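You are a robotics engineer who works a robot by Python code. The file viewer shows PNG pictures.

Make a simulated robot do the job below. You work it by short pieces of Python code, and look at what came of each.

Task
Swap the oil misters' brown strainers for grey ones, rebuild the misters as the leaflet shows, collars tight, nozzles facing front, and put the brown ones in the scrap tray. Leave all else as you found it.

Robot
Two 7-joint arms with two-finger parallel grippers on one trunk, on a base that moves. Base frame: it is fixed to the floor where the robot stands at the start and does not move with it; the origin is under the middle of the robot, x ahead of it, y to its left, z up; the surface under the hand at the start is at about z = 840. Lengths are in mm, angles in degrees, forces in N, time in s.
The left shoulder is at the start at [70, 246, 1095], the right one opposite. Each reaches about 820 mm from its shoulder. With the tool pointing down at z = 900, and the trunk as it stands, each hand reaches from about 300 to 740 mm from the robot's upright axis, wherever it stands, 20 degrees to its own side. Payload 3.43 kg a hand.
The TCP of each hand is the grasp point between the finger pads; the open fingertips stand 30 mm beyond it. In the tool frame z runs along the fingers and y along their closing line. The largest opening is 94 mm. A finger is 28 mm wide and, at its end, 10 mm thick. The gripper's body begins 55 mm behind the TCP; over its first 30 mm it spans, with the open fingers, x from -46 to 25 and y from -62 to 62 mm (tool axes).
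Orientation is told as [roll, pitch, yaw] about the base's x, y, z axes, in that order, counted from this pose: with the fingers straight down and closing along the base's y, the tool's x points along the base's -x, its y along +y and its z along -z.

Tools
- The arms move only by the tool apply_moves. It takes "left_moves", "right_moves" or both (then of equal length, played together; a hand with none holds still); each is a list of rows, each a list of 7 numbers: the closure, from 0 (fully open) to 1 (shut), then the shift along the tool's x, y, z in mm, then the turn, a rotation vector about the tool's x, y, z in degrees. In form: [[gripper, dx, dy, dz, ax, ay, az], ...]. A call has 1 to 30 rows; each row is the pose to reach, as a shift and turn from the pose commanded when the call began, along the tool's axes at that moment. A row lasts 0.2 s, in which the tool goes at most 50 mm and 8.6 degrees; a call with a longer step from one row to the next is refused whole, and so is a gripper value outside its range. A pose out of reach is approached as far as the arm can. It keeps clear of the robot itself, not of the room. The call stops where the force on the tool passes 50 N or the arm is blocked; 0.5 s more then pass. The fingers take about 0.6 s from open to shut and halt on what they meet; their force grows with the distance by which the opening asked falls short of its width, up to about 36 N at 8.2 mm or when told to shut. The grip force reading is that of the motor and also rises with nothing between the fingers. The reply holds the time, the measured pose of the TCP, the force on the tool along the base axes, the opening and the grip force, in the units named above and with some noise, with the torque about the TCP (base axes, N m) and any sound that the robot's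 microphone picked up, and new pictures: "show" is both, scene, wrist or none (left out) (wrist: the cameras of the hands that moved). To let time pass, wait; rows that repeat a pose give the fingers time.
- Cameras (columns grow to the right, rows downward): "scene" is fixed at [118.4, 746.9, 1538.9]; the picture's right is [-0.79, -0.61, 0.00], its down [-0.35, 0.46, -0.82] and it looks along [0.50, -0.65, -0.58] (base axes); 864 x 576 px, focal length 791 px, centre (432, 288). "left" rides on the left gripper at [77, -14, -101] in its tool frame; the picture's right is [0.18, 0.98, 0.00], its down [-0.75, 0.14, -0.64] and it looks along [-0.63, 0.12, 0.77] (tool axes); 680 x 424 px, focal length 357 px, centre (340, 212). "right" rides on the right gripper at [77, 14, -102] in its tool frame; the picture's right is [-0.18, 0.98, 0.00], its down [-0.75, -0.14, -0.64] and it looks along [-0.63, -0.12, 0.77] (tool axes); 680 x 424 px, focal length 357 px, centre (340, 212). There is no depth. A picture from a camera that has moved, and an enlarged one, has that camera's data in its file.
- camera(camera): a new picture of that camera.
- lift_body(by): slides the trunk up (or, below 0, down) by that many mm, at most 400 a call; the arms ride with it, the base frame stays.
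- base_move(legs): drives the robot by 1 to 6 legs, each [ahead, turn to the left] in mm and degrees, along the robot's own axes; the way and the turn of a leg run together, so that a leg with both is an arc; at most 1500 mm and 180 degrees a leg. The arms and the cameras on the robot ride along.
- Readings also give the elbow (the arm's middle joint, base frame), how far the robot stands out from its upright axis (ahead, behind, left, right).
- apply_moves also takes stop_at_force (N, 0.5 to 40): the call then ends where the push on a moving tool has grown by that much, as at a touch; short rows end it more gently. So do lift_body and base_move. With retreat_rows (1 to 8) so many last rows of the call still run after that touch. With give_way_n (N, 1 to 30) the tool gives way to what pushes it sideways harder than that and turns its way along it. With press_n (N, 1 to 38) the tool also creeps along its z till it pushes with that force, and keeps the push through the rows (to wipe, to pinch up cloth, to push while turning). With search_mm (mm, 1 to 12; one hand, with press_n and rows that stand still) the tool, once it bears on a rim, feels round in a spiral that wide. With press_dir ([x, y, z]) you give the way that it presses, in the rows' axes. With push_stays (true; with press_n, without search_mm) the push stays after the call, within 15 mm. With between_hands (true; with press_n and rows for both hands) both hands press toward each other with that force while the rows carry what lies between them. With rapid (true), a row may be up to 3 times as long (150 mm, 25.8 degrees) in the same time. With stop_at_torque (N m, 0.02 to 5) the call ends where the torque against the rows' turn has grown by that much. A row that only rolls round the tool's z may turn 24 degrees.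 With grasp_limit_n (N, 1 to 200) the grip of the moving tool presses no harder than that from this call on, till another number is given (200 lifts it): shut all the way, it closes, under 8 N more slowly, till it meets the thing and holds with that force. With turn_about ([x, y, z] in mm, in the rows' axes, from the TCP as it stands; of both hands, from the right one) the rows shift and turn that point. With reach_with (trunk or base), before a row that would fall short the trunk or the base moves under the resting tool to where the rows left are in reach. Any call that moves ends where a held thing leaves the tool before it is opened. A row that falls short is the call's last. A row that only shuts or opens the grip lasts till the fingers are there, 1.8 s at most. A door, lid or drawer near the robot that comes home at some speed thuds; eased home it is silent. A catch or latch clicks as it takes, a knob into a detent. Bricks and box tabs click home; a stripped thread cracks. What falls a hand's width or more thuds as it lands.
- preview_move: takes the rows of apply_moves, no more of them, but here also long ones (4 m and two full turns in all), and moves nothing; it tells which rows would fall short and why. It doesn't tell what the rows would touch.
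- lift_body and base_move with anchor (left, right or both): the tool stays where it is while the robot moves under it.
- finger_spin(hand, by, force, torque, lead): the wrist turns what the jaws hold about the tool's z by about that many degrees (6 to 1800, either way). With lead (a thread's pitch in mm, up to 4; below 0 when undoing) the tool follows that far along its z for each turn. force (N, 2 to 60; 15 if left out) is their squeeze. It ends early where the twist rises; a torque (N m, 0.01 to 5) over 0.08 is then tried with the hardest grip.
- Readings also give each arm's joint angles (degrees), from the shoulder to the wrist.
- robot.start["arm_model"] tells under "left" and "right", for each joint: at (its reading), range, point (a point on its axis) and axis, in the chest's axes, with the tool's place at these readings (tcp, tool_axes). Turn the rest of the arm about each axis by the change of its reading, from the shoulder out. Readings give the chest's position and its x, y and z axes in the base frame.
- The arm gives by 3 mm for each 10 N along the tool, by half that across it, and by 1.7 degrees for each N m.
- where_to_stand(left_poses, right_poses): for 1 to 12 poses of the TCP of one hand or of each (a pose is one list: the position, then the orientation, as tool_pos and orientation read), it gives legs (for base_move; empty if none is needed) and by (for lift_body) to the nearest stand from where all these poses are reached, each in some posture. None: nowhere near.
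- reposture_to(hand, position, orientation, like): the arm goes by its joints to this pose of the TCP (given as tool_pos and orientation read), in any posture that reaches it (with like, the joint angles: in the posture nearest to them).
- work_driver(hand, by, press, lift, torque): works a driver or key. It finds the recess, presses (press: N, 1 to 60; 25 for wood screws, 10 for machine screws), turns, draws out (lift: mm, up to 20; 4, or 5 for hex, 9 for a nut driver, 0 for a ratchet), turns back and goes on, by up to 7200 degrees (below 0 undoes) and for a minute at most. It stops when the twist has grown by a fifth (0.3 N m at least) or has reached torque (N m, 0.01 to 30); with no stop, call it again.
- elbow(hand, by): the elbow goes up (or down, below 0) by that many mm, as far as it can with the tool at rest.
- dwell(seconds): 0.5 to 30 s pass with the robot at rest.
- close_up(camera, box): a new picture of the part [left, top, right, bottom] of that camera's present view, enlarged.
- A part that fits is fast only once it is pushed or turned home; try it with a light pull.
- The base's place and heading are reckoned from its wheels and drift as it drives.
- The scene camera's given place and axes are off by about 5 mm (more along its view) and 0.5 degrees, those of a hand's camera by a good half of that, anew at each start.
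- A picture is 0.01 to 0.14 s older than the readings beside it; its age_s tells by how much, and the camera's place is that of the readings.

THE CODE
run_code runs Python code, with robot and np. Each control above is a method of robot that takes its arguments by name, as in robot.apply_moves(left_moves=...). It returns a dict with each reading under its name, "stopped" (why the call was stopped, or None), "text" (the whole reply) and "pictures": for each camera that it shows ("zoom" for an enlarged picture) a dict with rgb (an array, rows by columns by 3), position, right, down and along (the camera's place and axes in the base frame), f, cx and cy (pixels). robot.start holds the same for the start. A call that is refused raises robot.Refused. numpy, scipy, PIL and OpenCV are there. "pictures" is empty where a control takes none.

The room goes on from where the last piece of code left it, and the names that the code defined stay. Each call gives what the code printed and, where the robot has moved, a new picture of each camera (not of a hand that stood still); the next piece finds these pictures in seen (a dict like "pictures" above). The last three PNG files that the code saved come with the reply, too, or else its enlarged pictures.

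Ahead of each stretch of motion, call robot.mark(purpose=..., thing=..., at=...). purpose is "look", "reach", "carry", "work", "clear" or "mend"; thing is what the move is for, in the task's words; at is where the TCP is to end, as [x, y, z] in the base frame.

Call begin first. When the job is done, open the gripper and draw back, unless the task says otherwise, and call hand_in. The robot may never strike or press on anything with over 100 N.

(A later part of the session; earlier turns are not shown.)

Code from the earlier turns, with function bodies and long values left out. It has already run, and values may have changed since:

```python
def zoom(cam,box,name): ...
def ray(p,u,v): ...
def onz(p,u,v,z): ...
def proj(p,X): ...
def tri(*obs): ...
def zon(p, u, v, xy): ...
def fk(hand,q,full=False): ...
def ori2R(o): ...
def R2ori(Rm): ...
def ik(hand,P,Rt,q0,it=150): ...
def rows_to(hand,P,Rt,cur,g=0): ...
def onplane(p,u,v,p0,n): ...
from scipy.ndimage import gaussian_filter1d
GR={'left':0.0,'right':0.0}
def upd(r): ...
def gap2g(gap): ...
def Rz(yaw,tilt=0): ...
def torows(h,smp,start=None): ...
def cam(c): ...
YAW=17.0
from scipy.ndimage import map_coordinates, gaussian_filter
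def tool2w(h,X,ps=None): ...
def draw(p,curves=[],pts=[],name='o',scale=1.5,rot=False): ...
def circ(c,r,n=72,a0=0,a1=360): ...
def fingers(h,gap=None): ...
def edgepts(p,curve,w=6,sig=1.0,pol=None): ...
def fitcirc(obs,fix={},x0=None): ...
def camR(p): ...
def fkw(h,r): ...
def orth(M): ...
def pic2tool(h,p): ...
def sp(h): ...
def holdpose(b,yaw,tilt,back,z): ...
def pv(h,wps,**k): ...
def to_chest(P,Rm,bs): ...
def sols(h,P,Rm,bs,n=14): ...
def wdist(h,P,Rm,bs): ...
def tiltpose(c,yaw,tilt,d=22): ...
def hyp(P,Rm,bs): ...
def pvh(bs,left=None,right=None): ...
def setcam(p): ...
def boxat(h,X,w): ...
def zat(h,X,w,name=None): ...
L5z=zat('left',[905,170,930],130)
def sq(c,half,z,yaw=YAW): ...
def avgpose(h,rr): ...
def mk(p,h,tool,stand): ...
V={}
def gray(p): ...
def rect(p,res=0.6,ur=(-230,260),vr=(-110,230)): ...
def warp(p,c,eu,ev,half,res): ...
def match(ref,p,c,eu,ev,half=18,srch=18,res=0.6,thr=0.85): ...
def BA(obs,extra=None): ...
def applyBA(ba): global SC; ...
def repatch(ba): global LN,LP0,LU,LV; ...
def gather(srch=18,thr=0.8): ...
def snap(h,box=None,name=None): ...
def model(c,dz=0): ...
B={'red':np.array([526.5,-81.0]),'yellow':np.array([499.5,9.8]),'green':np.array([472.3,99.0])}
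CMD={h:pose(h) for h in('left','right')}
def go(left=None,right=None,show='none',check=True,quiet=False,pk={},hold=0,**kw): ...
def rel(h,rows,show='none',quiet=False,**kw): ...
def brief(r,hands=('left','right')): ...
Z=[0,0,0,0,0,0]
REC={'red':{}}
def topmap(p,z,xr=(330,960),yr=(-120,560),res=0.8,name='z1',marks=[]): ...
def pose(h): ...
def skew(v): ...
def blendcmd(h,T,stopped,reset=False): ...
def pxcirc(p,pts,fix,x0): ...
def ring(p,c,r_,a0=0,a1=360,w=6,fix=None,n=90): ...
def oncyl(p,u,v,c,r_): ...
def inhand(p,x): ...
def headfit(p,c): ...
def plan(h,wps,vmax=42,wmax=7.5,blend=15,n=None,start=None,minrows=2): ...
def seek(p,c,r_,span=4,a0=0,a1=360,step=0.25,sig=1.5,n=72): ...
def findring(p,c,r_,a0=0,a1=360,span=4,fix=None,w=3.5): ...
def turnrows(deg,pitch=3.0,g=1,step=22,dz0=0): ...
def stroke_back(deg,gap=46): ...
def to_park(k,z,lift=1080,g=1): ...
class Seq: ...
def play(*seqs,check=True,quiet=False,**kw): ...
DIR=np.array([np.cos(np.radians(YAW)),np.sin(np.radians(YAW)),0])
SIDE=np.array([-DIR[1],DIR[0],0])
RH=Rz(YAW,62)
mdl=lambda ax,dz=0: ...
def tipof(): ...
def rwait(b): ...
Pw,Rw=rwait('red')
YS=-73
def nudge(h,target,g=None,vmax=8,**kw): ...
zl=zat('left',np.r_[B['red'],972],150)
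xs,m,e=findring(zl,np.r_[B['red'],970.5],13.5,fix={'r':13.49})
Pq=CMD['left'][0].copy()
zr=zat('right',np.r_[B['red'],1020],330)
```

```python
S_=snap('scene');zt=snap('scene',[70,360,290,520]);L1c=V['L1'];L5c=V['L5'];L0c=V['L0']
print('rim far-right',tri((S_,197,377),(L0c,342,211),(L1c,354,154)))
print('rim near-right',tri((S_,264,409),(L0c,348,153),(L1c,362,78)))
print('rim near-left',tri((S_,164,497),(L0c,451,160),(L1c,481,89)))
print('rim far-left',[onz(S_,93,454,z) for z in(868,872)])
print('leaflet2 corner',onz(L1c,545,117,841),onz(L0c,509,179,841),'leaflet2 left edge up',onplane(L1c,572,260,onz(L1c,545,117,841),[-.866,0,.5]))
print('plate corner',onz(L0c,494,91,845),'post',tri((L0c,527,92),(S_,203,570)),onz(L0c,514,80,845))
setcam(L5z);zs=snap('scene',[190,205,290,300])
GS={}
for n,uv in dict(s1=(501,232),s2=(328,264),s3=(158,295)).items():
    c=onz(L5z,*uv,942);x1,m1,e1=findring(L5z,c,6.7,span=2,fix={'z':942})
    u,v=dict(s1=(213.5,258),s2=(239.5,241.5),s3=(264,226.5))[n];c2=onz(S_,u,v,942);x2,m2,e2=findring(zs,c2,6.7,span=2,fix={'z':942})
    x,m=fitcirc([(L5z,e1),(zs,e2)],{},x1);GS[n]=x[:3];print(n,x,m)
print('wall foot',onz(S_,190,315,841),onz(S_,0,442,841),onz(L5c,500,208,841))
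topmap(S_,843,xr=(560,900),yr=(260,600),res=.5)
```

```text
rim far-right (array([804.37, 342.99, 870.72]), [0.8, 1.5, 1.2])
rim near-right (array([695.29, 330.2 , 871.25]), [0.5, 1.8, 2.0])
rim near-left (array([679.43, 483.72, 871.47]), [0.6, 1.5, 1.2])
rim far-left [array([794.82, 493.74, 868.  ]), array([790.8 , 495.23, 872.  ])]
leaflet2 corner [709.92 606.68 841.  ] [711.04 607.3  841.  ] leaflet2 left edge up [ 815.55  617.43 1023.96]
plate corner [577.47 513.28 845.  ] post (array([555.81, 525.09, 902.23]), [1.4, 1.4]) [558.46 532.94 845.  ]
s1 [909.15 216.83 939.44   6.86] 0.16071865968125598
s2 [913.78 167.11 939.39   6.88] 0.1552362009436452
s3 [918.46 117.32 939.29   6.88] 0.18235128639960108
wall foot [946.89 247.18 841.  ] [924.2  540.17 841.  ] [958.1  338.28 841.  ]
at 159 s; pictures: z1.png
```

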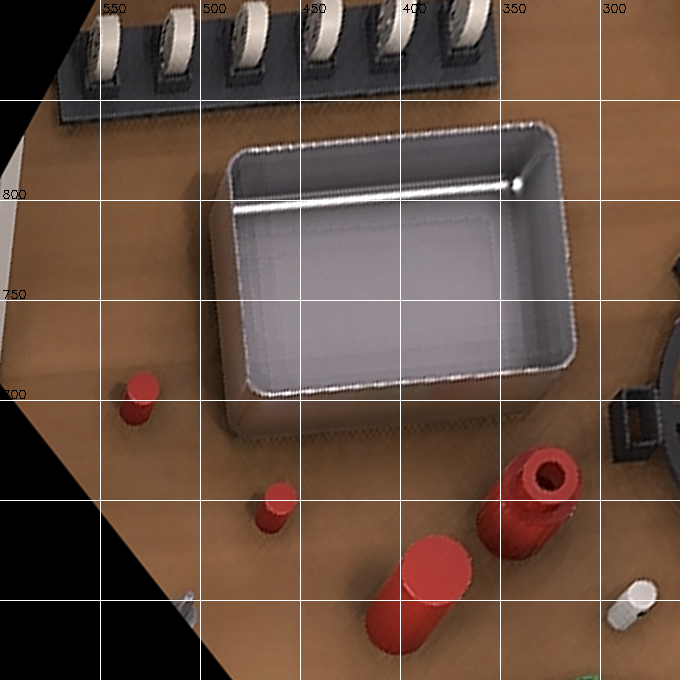

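```python
RTR=Rz(-15,48)
def traypose(x,y,z=850.5): return np.array([x,y,z])-RTR@np.array([-1,0,119.])
Pt=traypose(785,366)
L=Seq('left').mv((np.array([600,-50,1115]),Rz(-62,5),1),(np.array([660,200,1085]),Rz(-35,28),1),(Pt+[-10,-5,75],RTR,1),(Pt+[-2,0,30],RTR,1),(Pt,RTR,1))
robot.mark(purpose='carry',thing='brown strainer to the scrap tray',at=Pt.tolist())
r=play(L)
z=snap('scene',[70,330,330,530],'z1')
```

```text
t 162.7 stopped: None
  left [699.4, 388.8, 928.5] [-0.3, -48.0, -14.6] F [0.6, -0.6, 0.7] T [-0.02, -0.04, -0.02] gap 26.2 12.2 q [149, 113, 40, 102, -93, -61, 18]
  elbows [238.3, 493.4, 1003.2] [126.1, -440.8, 1268.7]
at 163 s; pictures: scene, left, z1.png
```

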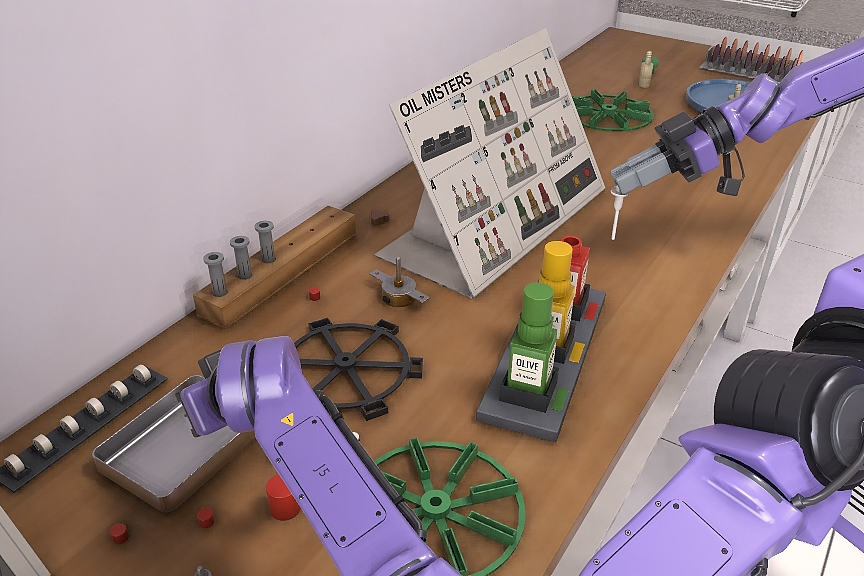

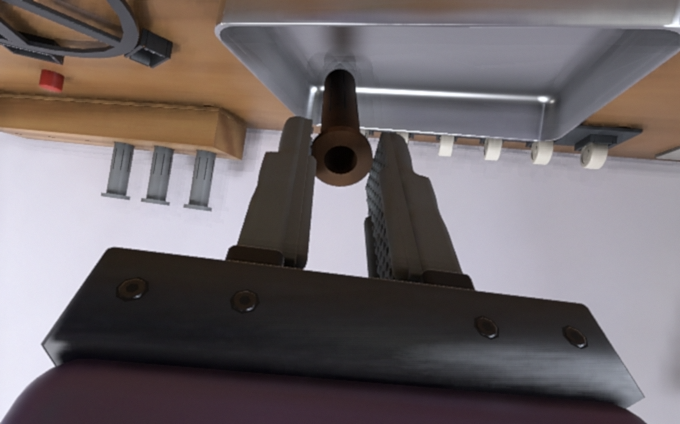

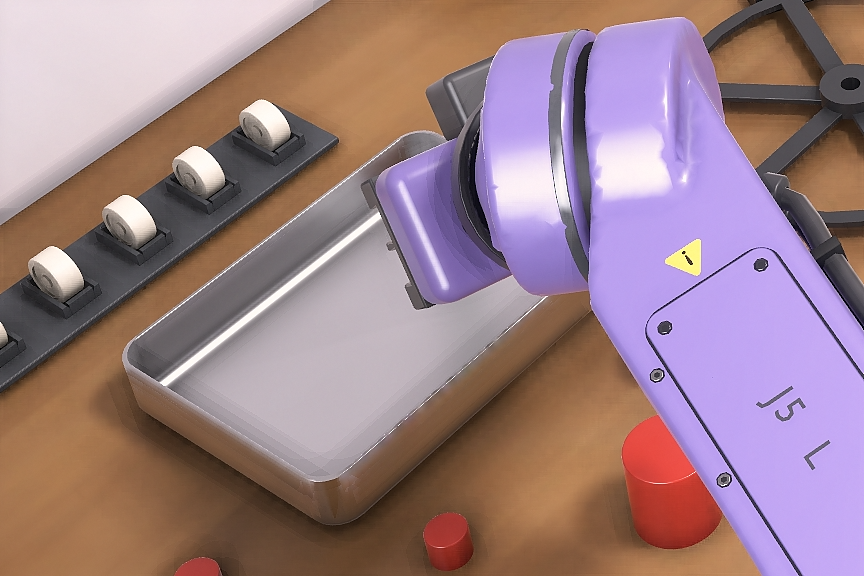

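```python
zg=zat('left',GS['s2']-[0,0,15],170)
def gpose(c,yaw,tilt,ct=(5,0,24.5)):
    Rm=Rz(yaw,tilt);return np.array(c,float)-Rm@np.array(ct,float),Rm
TG=48;YG=-5
Pg,Rg=gpose(GS['s3']-[0,0,2],YG,TG)
robot.mark(purpose='clear',thing='brown strainer in the scrap tray',at=(Pt+[0,0,40]).tolist())
g=gap2g(37)
r=play(Seq('left').grip(g,3))
z=snap('left',None,'z1')
robot.mark(purpose='reach',thing='grey strainer',at=(Pg-45*Rg[:,2]).tolist())
r=play(Seq('left').mv((Pt+[10,-15,60],RTR,g),(Pg-80*Rg[:,2]+[0,60,10],Rz(YG,TG),g),(Pg-45*Rg[:,2],Rg,g)))
V['L14']=snap('left')
zl=zat('left',GS['s3'],140);draw(zl,[circ(GS['s3'],13.5),circ(GS['s3'],6.8)]+fingers('left'),name='z2',rot=True)
```

```text
t 163.6 stopped: None
  left [699.4, 388.9, 928.0] [-0.3, -48.0, -14.6] F [-0.5, -0.6, 1.1] T [-0.01, 0.01, -0.01] gap 37.0 0.0 q [149, 113, 40, 102, -93, -61, 18]
  elbows [238.3, 493.4, 1003.2] [126.1, -440.8, 1268.7]
t 166.5 stopped: None
  left [869.6, 122.4, 988.3] [-0.2, -47.9, -4.7] F [0.6, -0.2, 0.3] T [-0.02, -0.02, 0.04] gap 37.0 0.0 q [117, 35, 40, 62, -79, -40, 60]
  elbows [440.2, 284.9, 1189.6] [126.1, -440.8, 1268.7]
at 166 s; pictures: scene, left, z1.png, z2.png
```

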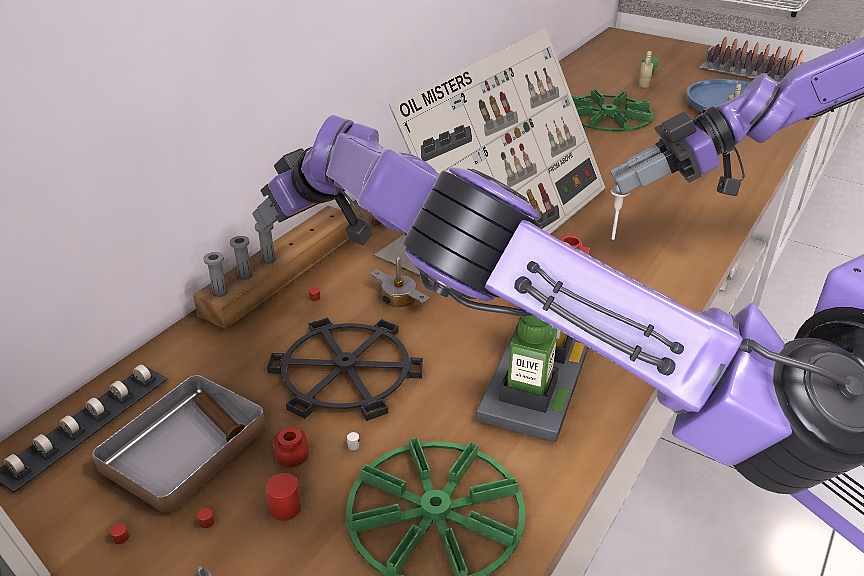

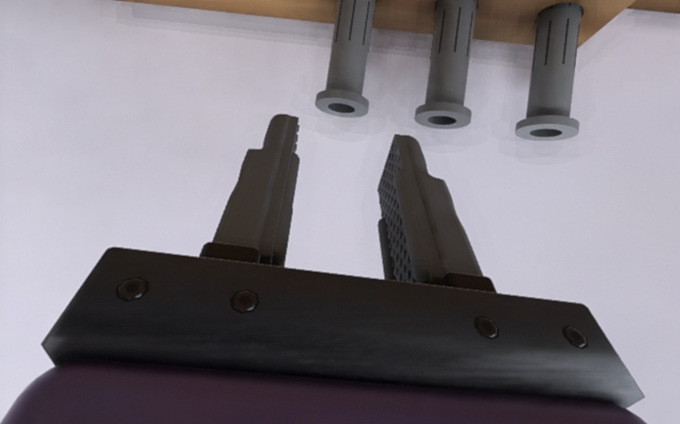

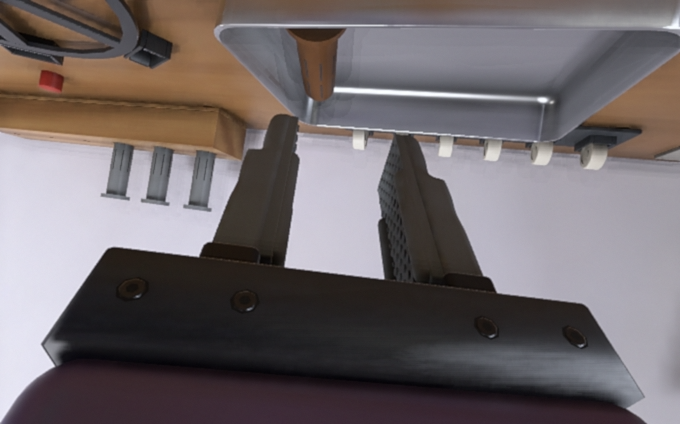

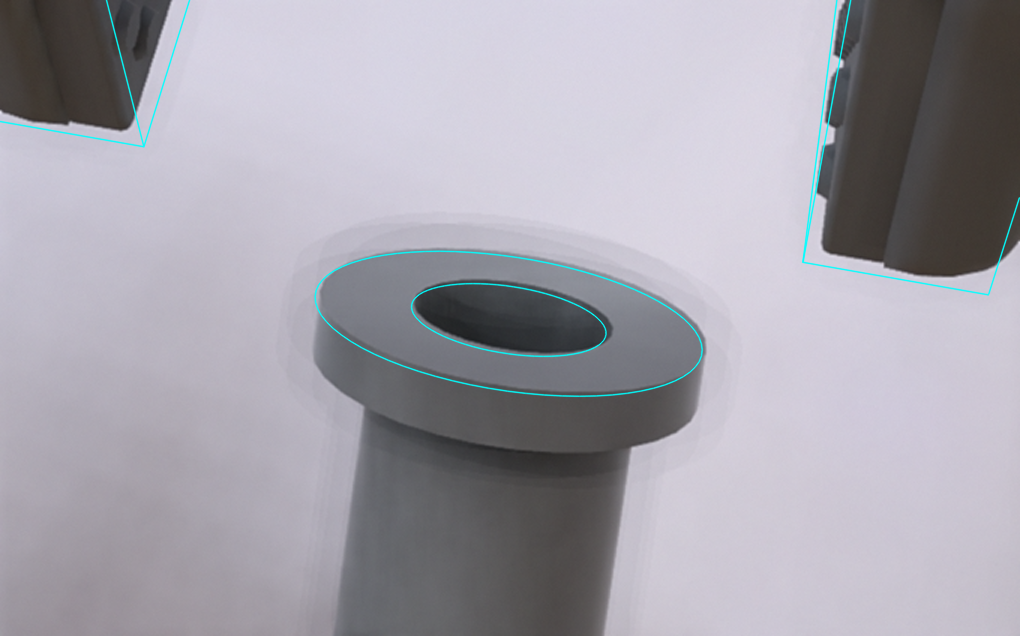

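```python
robot.mark(purpose='reach',thing='grey strainer',at=Pg.tolist())
r=play(Seq('left').mv((Pg,Rg,gap2g(35)),vmax=18))
zl=zat('left',GS['s3'],140)
x,m,e=findring(zl,GS['s3'],6.85,span=2,fix={'z':939.4});print(x,m,inhand(zl,x-[0,0,2,0]))
draw(zl,[circ(GS['s3'],13.5),circ(GS['s3'],6.8)]+fingers('left'),name='z1',rot=True)
ih=inhand(zl,GS['s3']-[0,0,2]);print('in hand',ih)
if abs(ih[0]-5)<3 and abs(ih[1])<2.5 and abs(ih[2]-24.5)<2.2:
    r=rel('left',[[1]+Z],grasp_limit_n=16)
    zl=zat('left',GS['s3'],140);draw(zl,[circ(GS['s3'],13.5)],name='z2',rot=True)
```

```text
t 168.2 stopped: None
  left [904.2, 118.3, 954.9] [-0.2, -47.8, -4.7] F [-0.3, 0.4, 0.4] T [0.02, 0.02, 0.02] gap 34.5 0.0 q [106, 29, 46, 45, -71, -39, 48]
  elbows [458.6, 251.6, 1147.6] [126.1, -440.8, 1268.7]
[917.27 116.85 939.4    6.77] 0.06625665838594941 [ 4.34 -0.13 21.99]
in hand [ 3.66  0.44 22.9 ]
t 169.3 stopped: None
  left [904.1, 118.8, 954.7] [-0.2, -47.7, -4.7] F [0.6, -0.1, -1.2] T [0.0, 0.01, -0.03] gap 25.8 14.4 q [106, 29, 45, 45, -71, -38, 48]
at 169 s; pictures: scene, left, z1.png, z2.png
```

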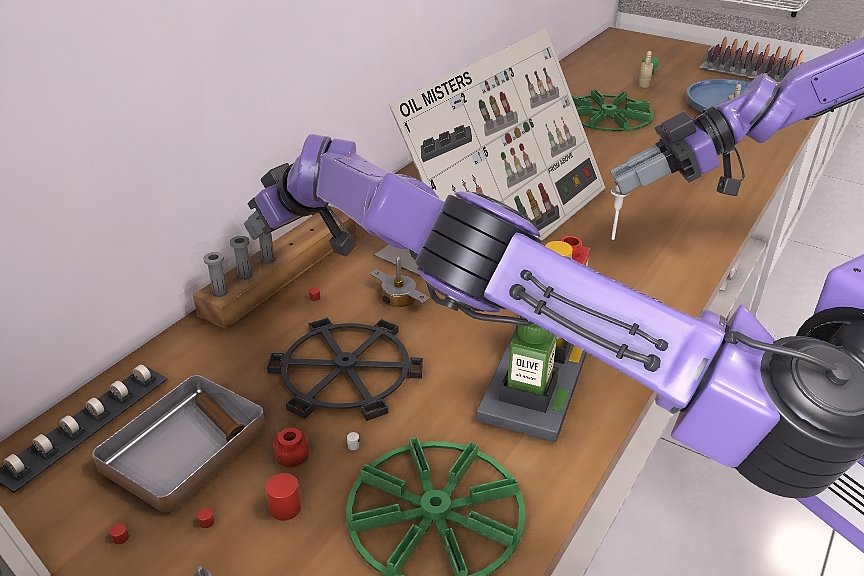

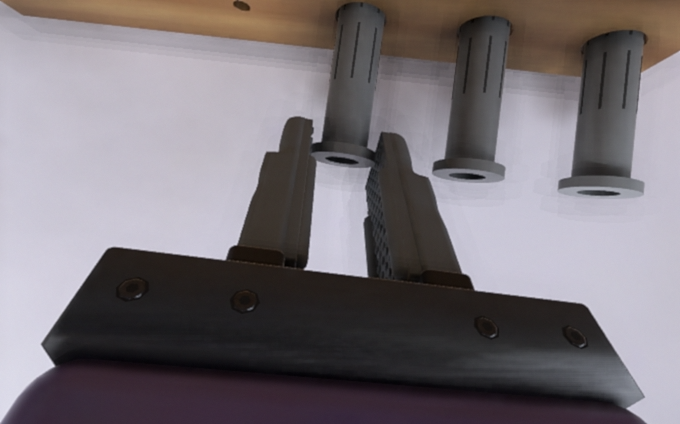

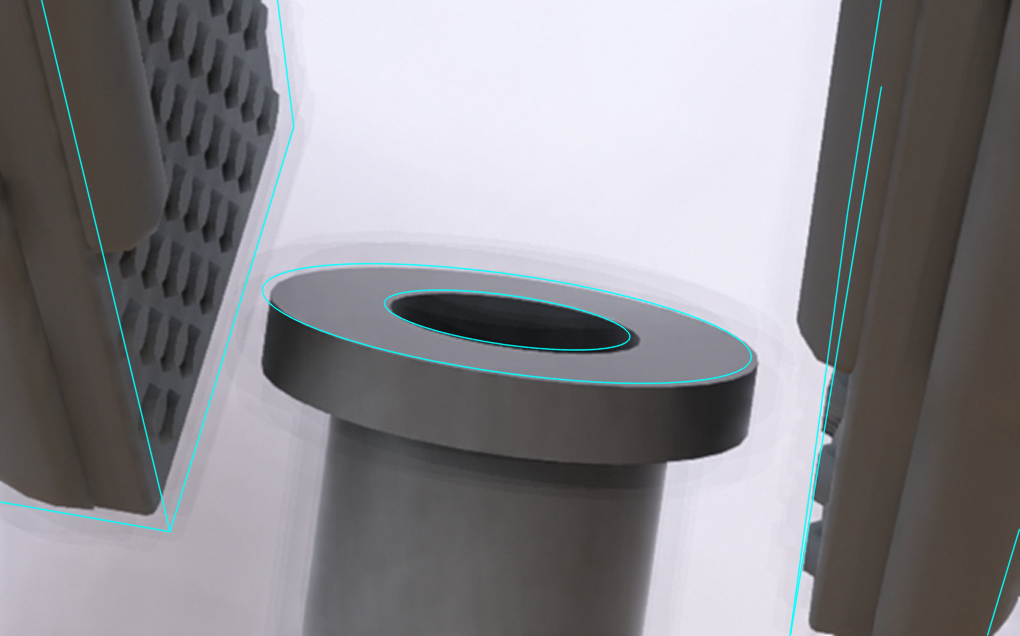

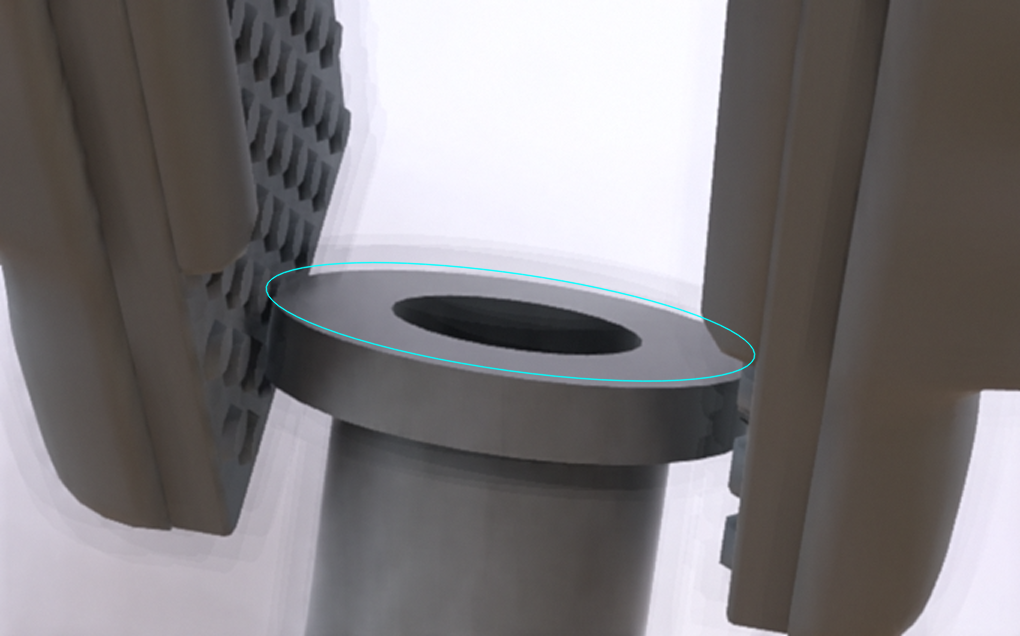

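```python
CT=np.array([4.0,0,22.4])
P0,R0g=CMD['left']
robot.mark(purpose='carry',thing='grey strainer',at=(P0+[0,0,50]).tolist())
r=play(Seq('left').mv((P0+[0,0,48],R0g,1),vmax=14))
YI=0
Pi,Ri=gpose(np.r_[B['red'],966.7+12+90.5],YI,TG,CT)
robot.mark(purpose='carry',thing='grey strainer into the red mister',at=Pi.tolist())
r=play(Seq('left').mv((P0+[-25,0,80],R0g,1),([760,110,1100],Rz(-5,TG),1),([610,5,1120],Rz(YI,TG),1),(Pi+[5,4,28],Ri,1),(Pi,Ri,1)))
zr=zat('right',np.r_[B['red'],1015],300);zl=snap('left')
def stmodel(h='left'):
    c=tool2w('left',CT);return [circ(c+[0,0,2],13.5),circ(c-[0,0,84.5],9.2),circ(c-[0,0,90.5],6.2)]
draw(zr,stmodel()+[circ(np.r_[B['red'],966.7],13.7)],name='z2',rot=True)
```

```text
t 170.9 stopped: None
  left [903.8, 118.9, 1005.1] [-0.2, -47.8, -4.7] F [-0.1, 0.8, -1.0] T [0.0, 0.02, -0.01] gap 25.8 13.8 q [110, 29, 47, 44, -67, -44, 45]
  elbows [452.1, 253.2, 1165.9] [126.1, -440.8, 1268.7]
t 174.6 stopped: None
  left [514.1, -80.6, 1085.7] [0.2, -47.8, -0.6] F [-0.4, -0.2, -0.2] T [0.0, -0.02, -0.02] gap 25.8 14.2 q [156, 14, 51, 116, -63, -78, 129]
  elbows [315.1, 220.0, 1347.5] [129.8, -439.1, 1267.9]
at 175 s; pictures: scene, left, z2.png
```

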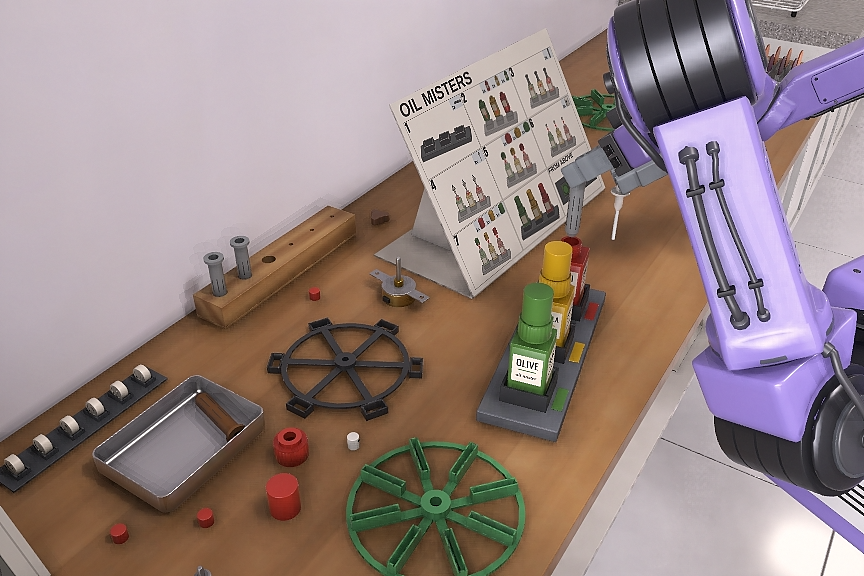

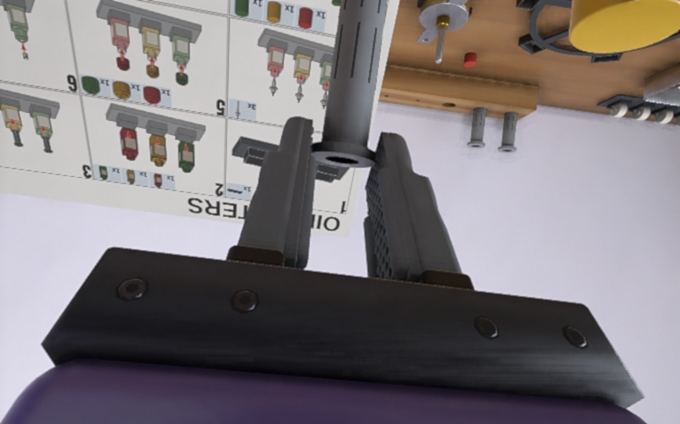

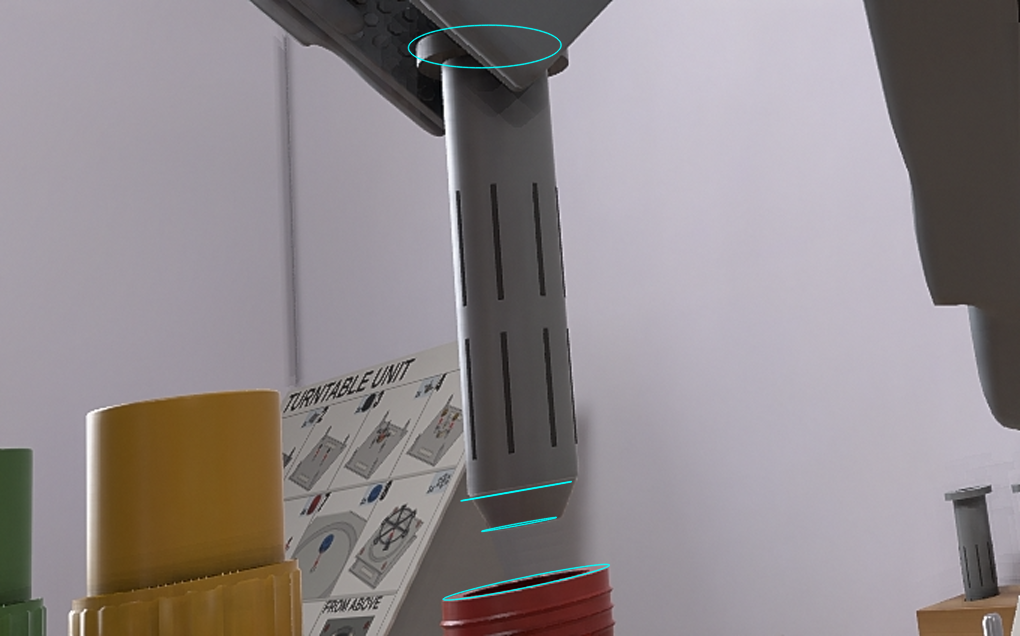

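```python
def cyl_off(p,c,r_,z0,z1,w=3.0,n=14):
    """sideways offset (mm) of an upright cylinder's outline from the axis c, along the unit vector returned"""
    v=np.array(c[:2])-p['position'][:2];D=np.linalg.norm(v);v/=D;s=np.array([-v[1],v[0],0.]);im=gaussian_filter(p['rgb'].astype(float),(.8,.8,0))
    t=np.arange(-w,w+.001,.04);res=[];re=r_/np.sqrt(1-(r_/D)**2)
    zs=np.linspace(z0,z1,n);out=[]
    for sg in(-1,1):
        X=np.r_[c[:2],0]+(sg*re+t)[None,:,None]*s+zs[:,None,None]*np.array([0,0,1.]);uv=proj(p,X)-.5
        val=np.stack([map_coordinates(im[...,k],[uv[...,1],uv[...,0]],order=1,mode='nearest') for k in range(3)],2)
        out.append(gaussian_filter1d(np.linalg.norm(np.gradient(val,axis=1),axis=2).mean(0),2))
    sc=np.sqrt(out[0])[:,None]*np.sqrt(out[1])[None]*np.exp(-((t[:,None]-t[None])/.7)**2/2)
    i,j=np.unravel_index(sc.argmax(),sc.shape)
    return s[:2],(t[i]+t[j])/2,(t[j]-t[i])/2
def cyl_xy(ps,c,r_,z0,z1,w=3.0,say=''):
    o=[cyl_off(p,c,r_,z0,z1,w) for p in ps];A=np.array([a[0] for a in o]);b=np.array([a[1] for a in o])
    x=np.array(c[:2])+np.linalg.lstsq(A,b,rcond=None)[0];print(say,x,'offs',b,'dr',np.array([a[2] for a in o]));return x
zs_=zat('scene',np.r_[B['red'],1005],144,'z1');zr=zat('right',np.r_[B['red'],990],150)
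c=tool2w('left',CT);print(c)
tip=cyl_xy([zr,zs_],c,9.2,c[2]-82,c[2]-70,say='tip');top=cyl_xy([zr,zs_],c,9.2,c[2]-40,c[2]-25,say='upper')
nk=cyl_xy([zr,zs_],B['red'],13.7,964.3,966.2,say='neck')
print('left cam',cyl_off(zl,c,9.2,c[2]-50,c[2]-35),cyl_off(zl,c,9.2,c[2]-25,c[2]-15))
```

```text
[ 527.28  -79.91 1067.58]
tip [529.24 -78.27] offs [-1.12  2.48] dr [ 0.04 -0.08]
upper [530.   -80.74] offs [-2.82  2.08] dr [-0.06  0.12]
neck [528.12 -79.37] offs [0.28 0.34] dr [ 0.   -0.02]
left cam (array([-0.11,  0.99]), np.float64(0.1400000000000028), np.float64(0.06000000000000005)) (array([-0.11,  0.99]), np.float64(0.0400000000000027), np.float64(-0.040000000000000036))
at 175 s; pictures: z1.png
```

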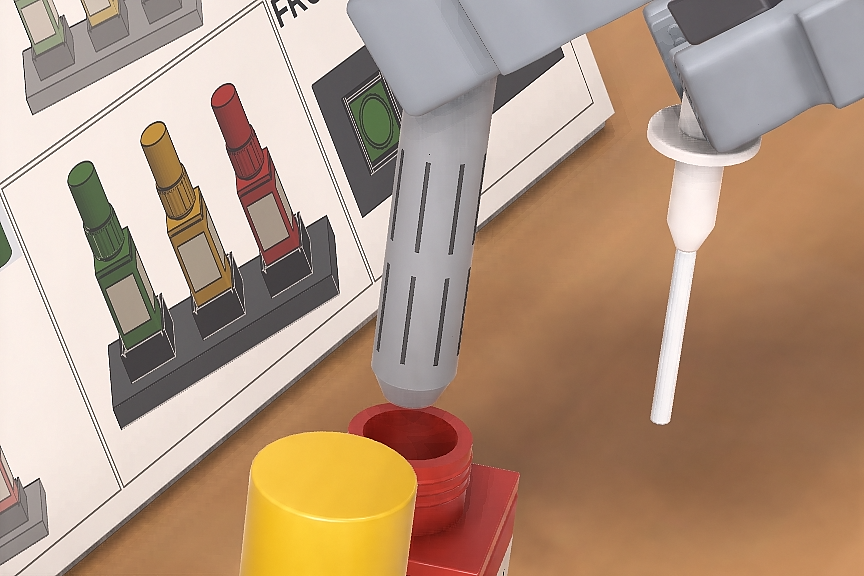

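```python
Pm=pose('left')[0];Pc=CMD['left'][0];d=np.array([-1.2,-0.7,0])
Pe=np.r_[(Pc+d)[:2],Pc[2]+998-Pm[2]]
robot.mark(purpose='carry',thing='grey strainer into the red mister',at=Pe.tolist())
r=play(Seq('left').mv((Pc+d+[0,0,-8],CMD['left'][1],1),(Pe,CMD['left'][1],1),vmax=10,blend=2),stop_at_force=3.5)
zr=zat('right',np.r_[B['red'],975],150);draw(zr,[],name='z2',rot=True)
```

```text
t 178.7 stopped: None
  left [513.2, -80.1, 999.6] [0.2, -47.8, -0.6] F [0.4, 0.2, 0.3] T [0.02, -0.03, 0.02] gap 25.8 14.2 q [149, 8, 46, 120, -75, -72, 141]
  elbows [337.9, 184.2, 1330.9] [129.8, -439.1, 1267.9]
at 179 s; pictures: scene, left, z2.png
```

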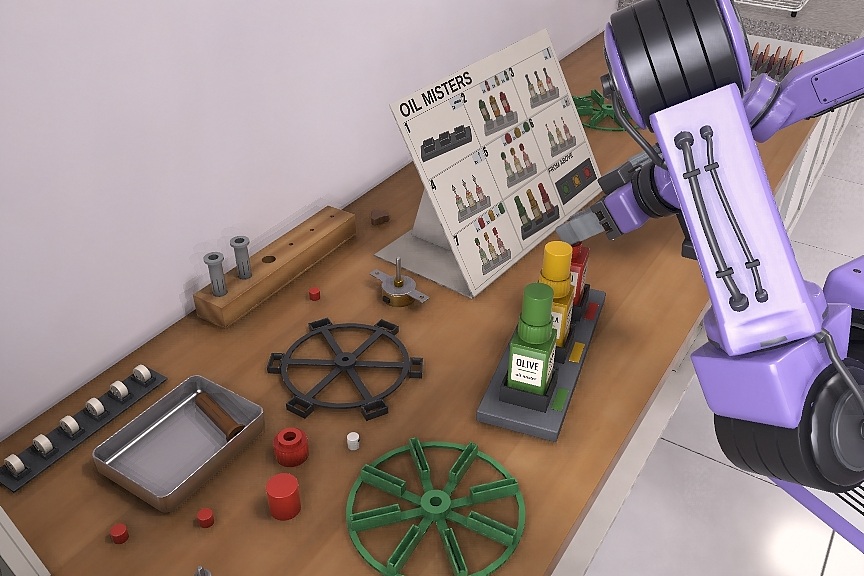

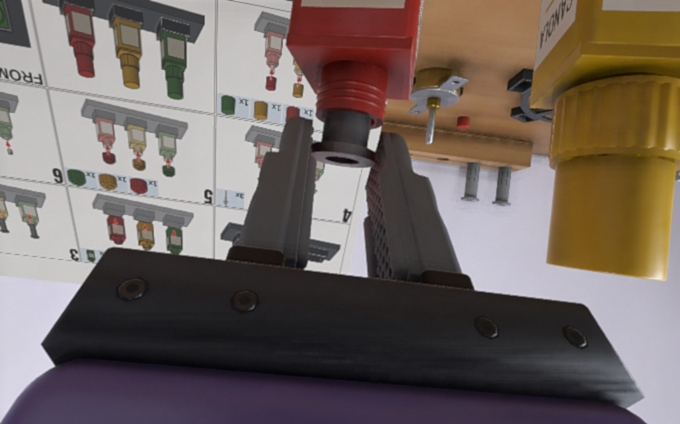

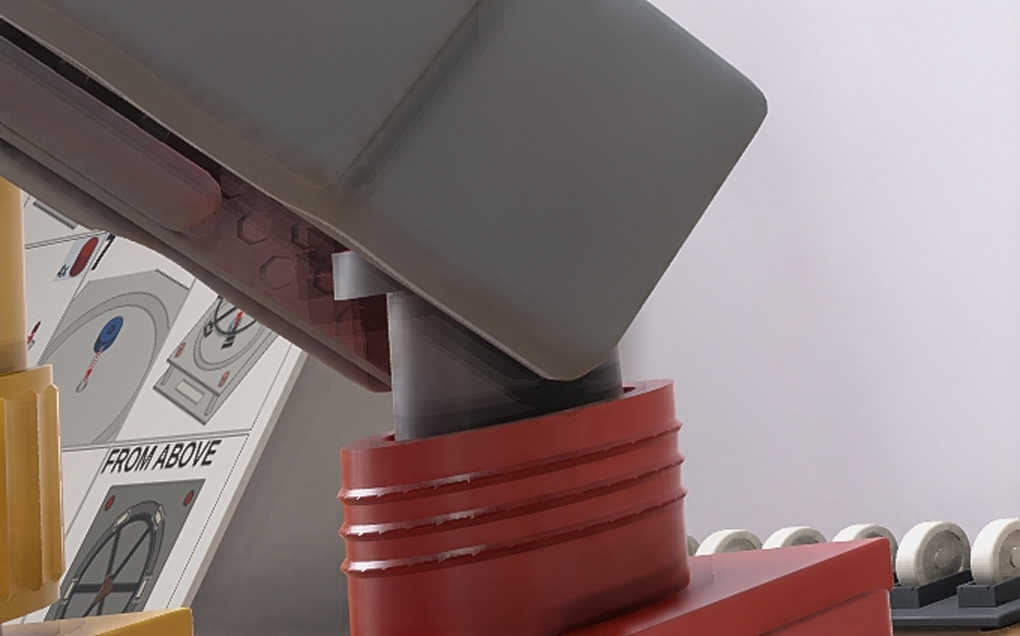

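```python
Pc,Rc=CMD['left'];g=gap2g(37)
robot.mark(purpose='clear',thing='grey strainer in the red mister',at=(Pc+[0,0,70]).tolist())
r=play(Seq('left').mv((Pc-[0,0,2],Rc,1)).grip(g,3))
zr=zat('right',np.r_[B['red'],970],120);draw(zr,[circ(np.r_[B['red'],970.6],13.5)],name='z1',rot=True)
zl=zat('left',np.r_[B['red'],970],140)
print(cyl_xy([zr,zl],B['red'],13.5,967.3,969.8,say='flange'))
```

```text
t 180.0 stopped: None
  left [513.3, -80.4, 997.3] [0.3, -47.9, 0.0] F [0.4, 0.0, 0.0] T [0.0, 0.02, -0.01] gap 36.8 0.1 q [148, 7, 46, 120, -75, -72, 142]
  elbows [335.1, 181.5, 1334.5] [129.8, -439.1, 1267.9]
flange [528.36 -80.05] offs [-0.22  0.02] dr [-0.02  0.02]
[528.36 -80.05]
at 180 s; pictures: scene, left, z1.png
```

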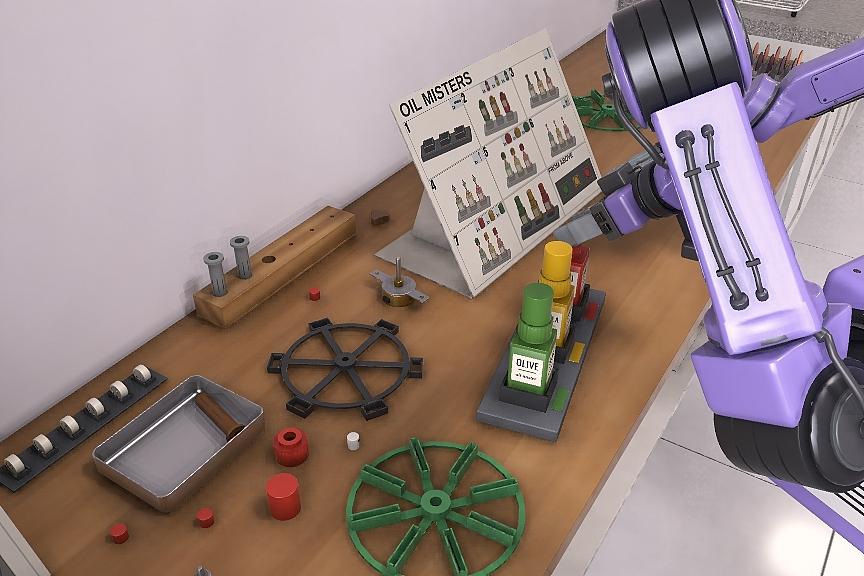

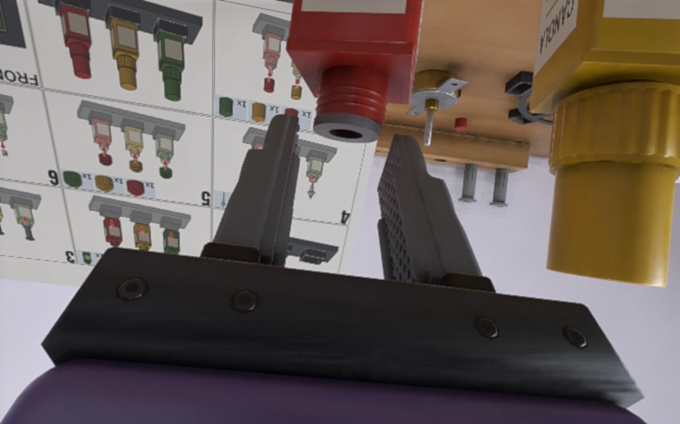

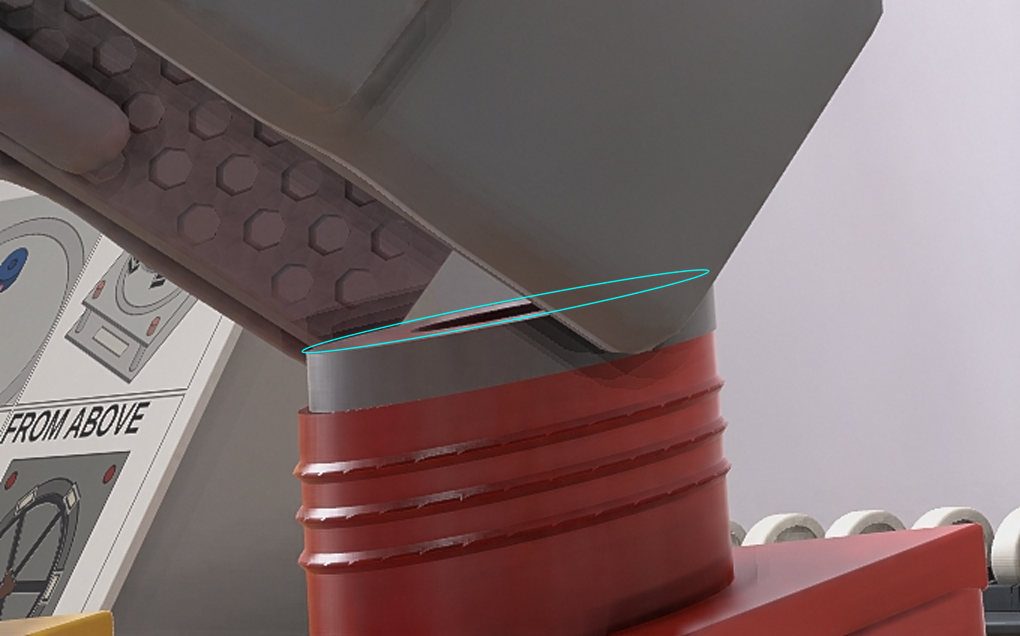

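```python
B['red']=np.array([528.3,-80.0])
Pc,Rc=CMD['left'];cp=REC['red']['collar_park'][0]
L=Seq('left').mv((Pc+[0,0,75],Rc,g),([560,100,1110],Rz(8,25),gap2g(45)),(np.r_[cp[:2]+[-5,-20],1000],Rz(YAW,3),gap2g(50)),(np.r_[cp[:2],935],Rz(YAW),gap2g(50)),(np.r_[cp[:2],912],Rz(YAW),gap2g(50)))
Pp=np.r_[REC['red']['pump'][0][:2],1092]
R=Seq('right').wait(5).mv((Pw+[0,0,92]+20*SIDE,Rz(40,62),1),(Pp+[0,0,10]-15*SIDE,Rz(20,62),1),(Pp,RH,1))
robot.mark(purpose='carry',thing='red mister pump',at=Pp.tolist())
r=play(L,R)
zs_=zat('scene',np.r_[B['red'],1005],144,'z1');zr=snap('right')
def pumpaxis(): return tool2w('right',PIH)
P_,R_=REC['red']['pump'];PIH=R_.T@(np.r_[B['red']+[0.1,0],973.3]-P_);c=pumpaxis();print(PIH,c)
print(cyl_off(zs_,c,2.3,c[2]-78,c[2]-65),cyl_off(zs_,c,5.8,c[2]-22,c[2]-12),cyl_off(zr,c,5.8,c[2]-20,c[2]-10),cyl_off(zr,c,2.3,c[2]-45,c[2]-36),cyl_off(zs_,B['red'],13.5,967.3,969.8))
zl=zat('left',np.r_[cp[:2],865],150);x,m,e=findring(zl,np.r_[cp[:2],866],18.95,fix={'r':18.95});print('collar',x,m,inhand(zl,x));draw(zl,[circ(x[:3],x[3])],name='z2')
```

```text
t 184.0 stopped: None
  left [642.8, 342.0, 912.4] [-0.1, 0.1, 17.1] F [-0.3, 0.3, -0.2] T [0.03, 0.05, 0.01] gap 49.9 0.1 q [141, 77, 32, 90, -49, -100, 74]
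  right [512.0, -87.0, 1093.3] [0.2, -61.8, 16.9] F [0.8, -0.3, 0.7] T [0.03, -0.01, 0.01] gap 11.4 20.5 q [146, 18, 55, 118, -115, -35, 106]
  elbows [329.9, 460.4, 1138.7] [142.0, -360.4, 1318.3]
[14.86  0.61 28.41] [ 528.97  -80.53 1065.43]
(array([0.9 , 0.44]), np.float64(-1.6399999999999988), np.float64(0.1200000000000001)) (array([0.9 , 0.44]), np.float64(-0.9999999999999982), np.float64(-0.040000000000000036)) (array([-0.2 ,  0.98]), np.float64(-0.1799999999999975), np.float64(0.020000000000000018)) (array([-0.2 ,  0.98]), np.float64(2.3600000000000048), np.float64(-0.040000000000000036)) (array([0.9 , 0.44]), np.float64(0.18000000000000282), np.float64(-0.06000000000000005))
collar [640.29 342.41 866.13  18.95] 0.06080043770550603 [ 1.94  1.24 45.61]
at 184 s; pictures: scene, right, left, z1.png, z2.png
```

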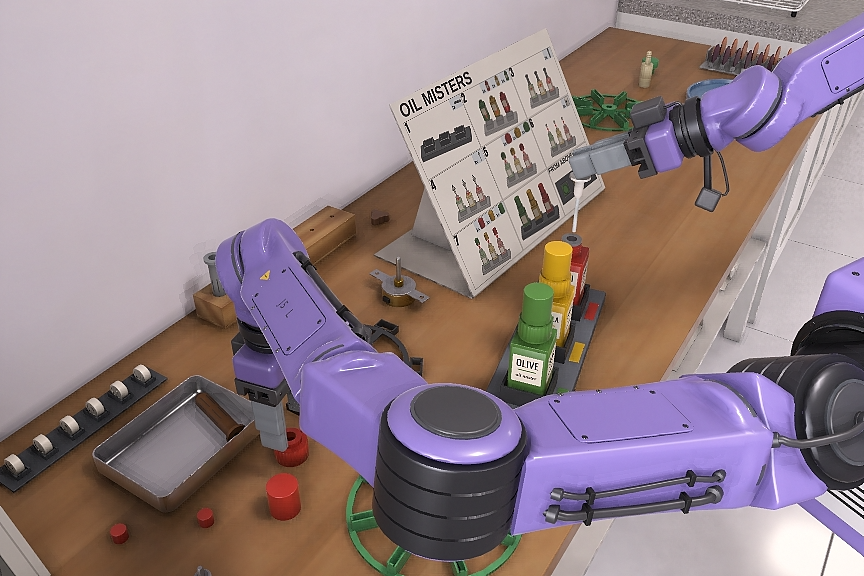

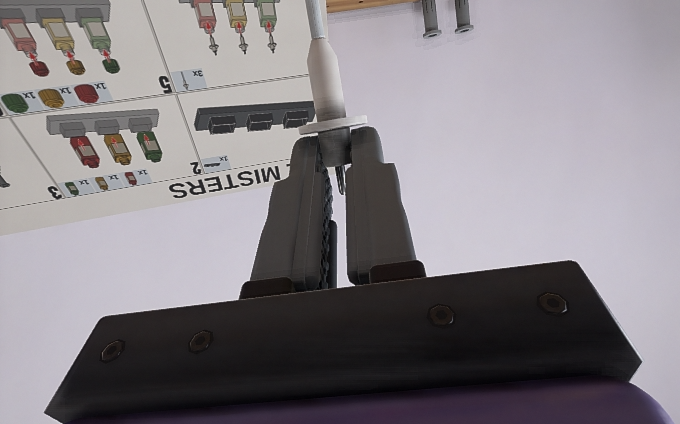

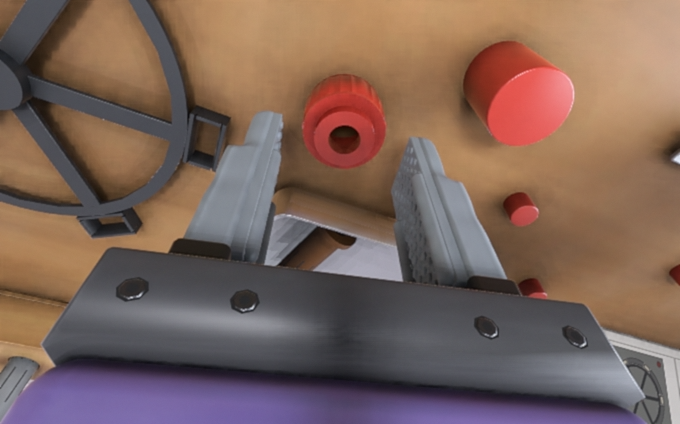

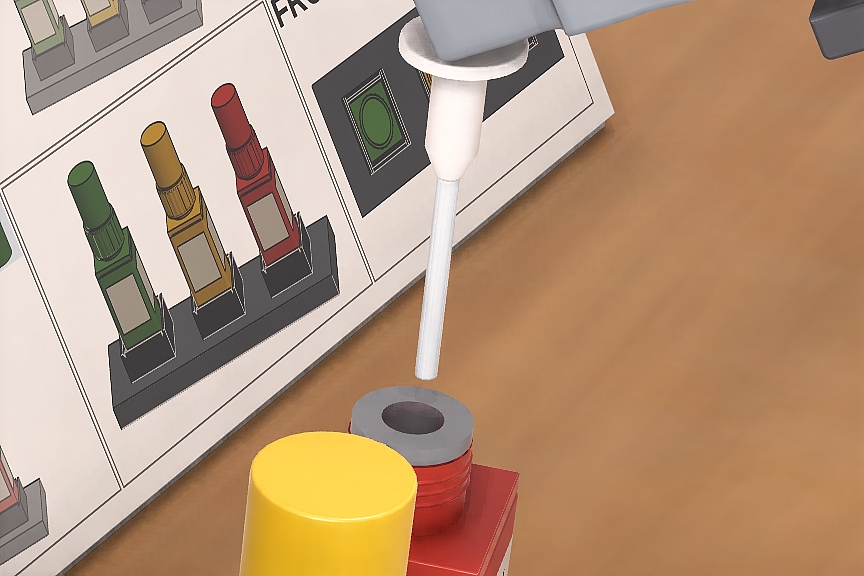

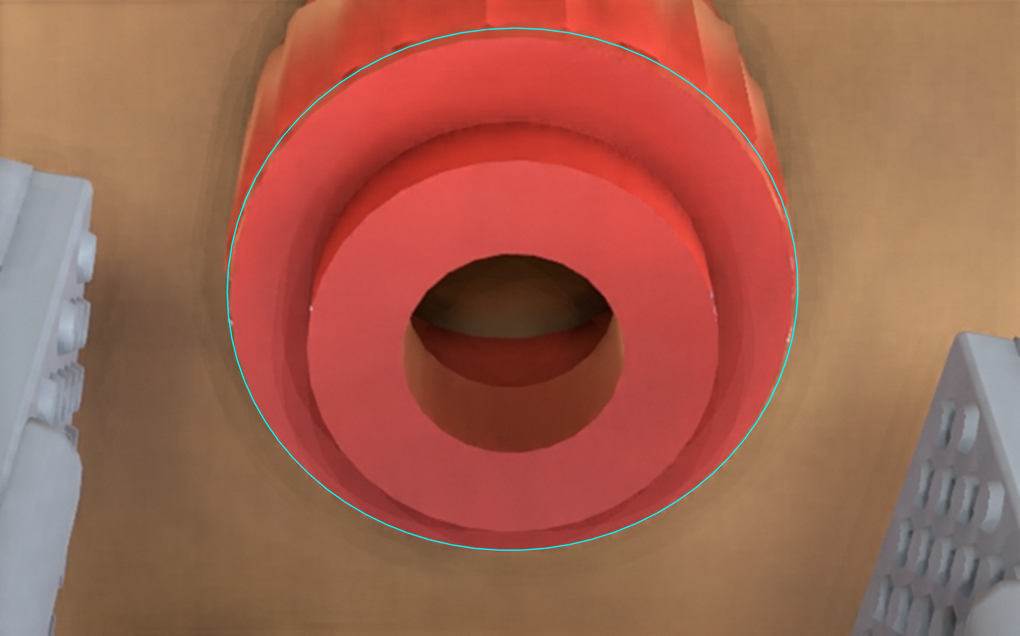

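```python
Pm=pose('right')[0];Pc,Rc=CMD['right'];d=0.5*DIR+0.5*SIDE
Pe=np.r_[(Pc+d)[:2],Pc[2]+999.2-Pm[2]]
robot.mark(purpose='carry',thing='red mister pump',at=Pe.tolist())
R=Seq('right').mv((Pe,Rc,1),vmax=10)
L=Seq('left').mv((np.array([640.8,342.6,877.5]),Rz(YAW),gap2g(47)),vmax=5)
r=play(L,R,stop_at_force=3.5)
zr=zat('right',np.r_[B['red'],975],150);draw(zr,[],name='z1',rot=True)
zl=zat('left',np.r_[cp[:2],865],180);x,m,e=findring(zl,np.r_[cp[:2],866],18.95,fix={'r':18.95});print('collar',x,m,inhand(zl,x));draw(zl,[circ(x[:3],x[3])],name='z2')
```

```text
t 188.3 stopped: None
  left [641.6, 341.9, 877.4] [-0.1, 0.1, 17.1] F [-0.5, -0.8, -0.2] T [0.0, -0.01, 0.02] gap 47.5 0.1 q [137, 77, 31, 90, -52, -93, 71]
  right [512.4, -84.7, 999.4] [0.0, -62.0, 16.9] F [0.8, -0.2, 1.7] T [0.02, -0.03, 0.02] gap 11.4 20.8 q [129, 18, 56, 120, -135, -46, 121]
  elbows [333.2, 462.1, 1133.3] [196.8, -381.2, 1260.1]
collar [639.68 341.54 865.97  18.95] 0.07675374848267857 [ 2.01 -0.24 11.04]
at 188 s; pictures: scene, right, left, z1.png, z2.png
```

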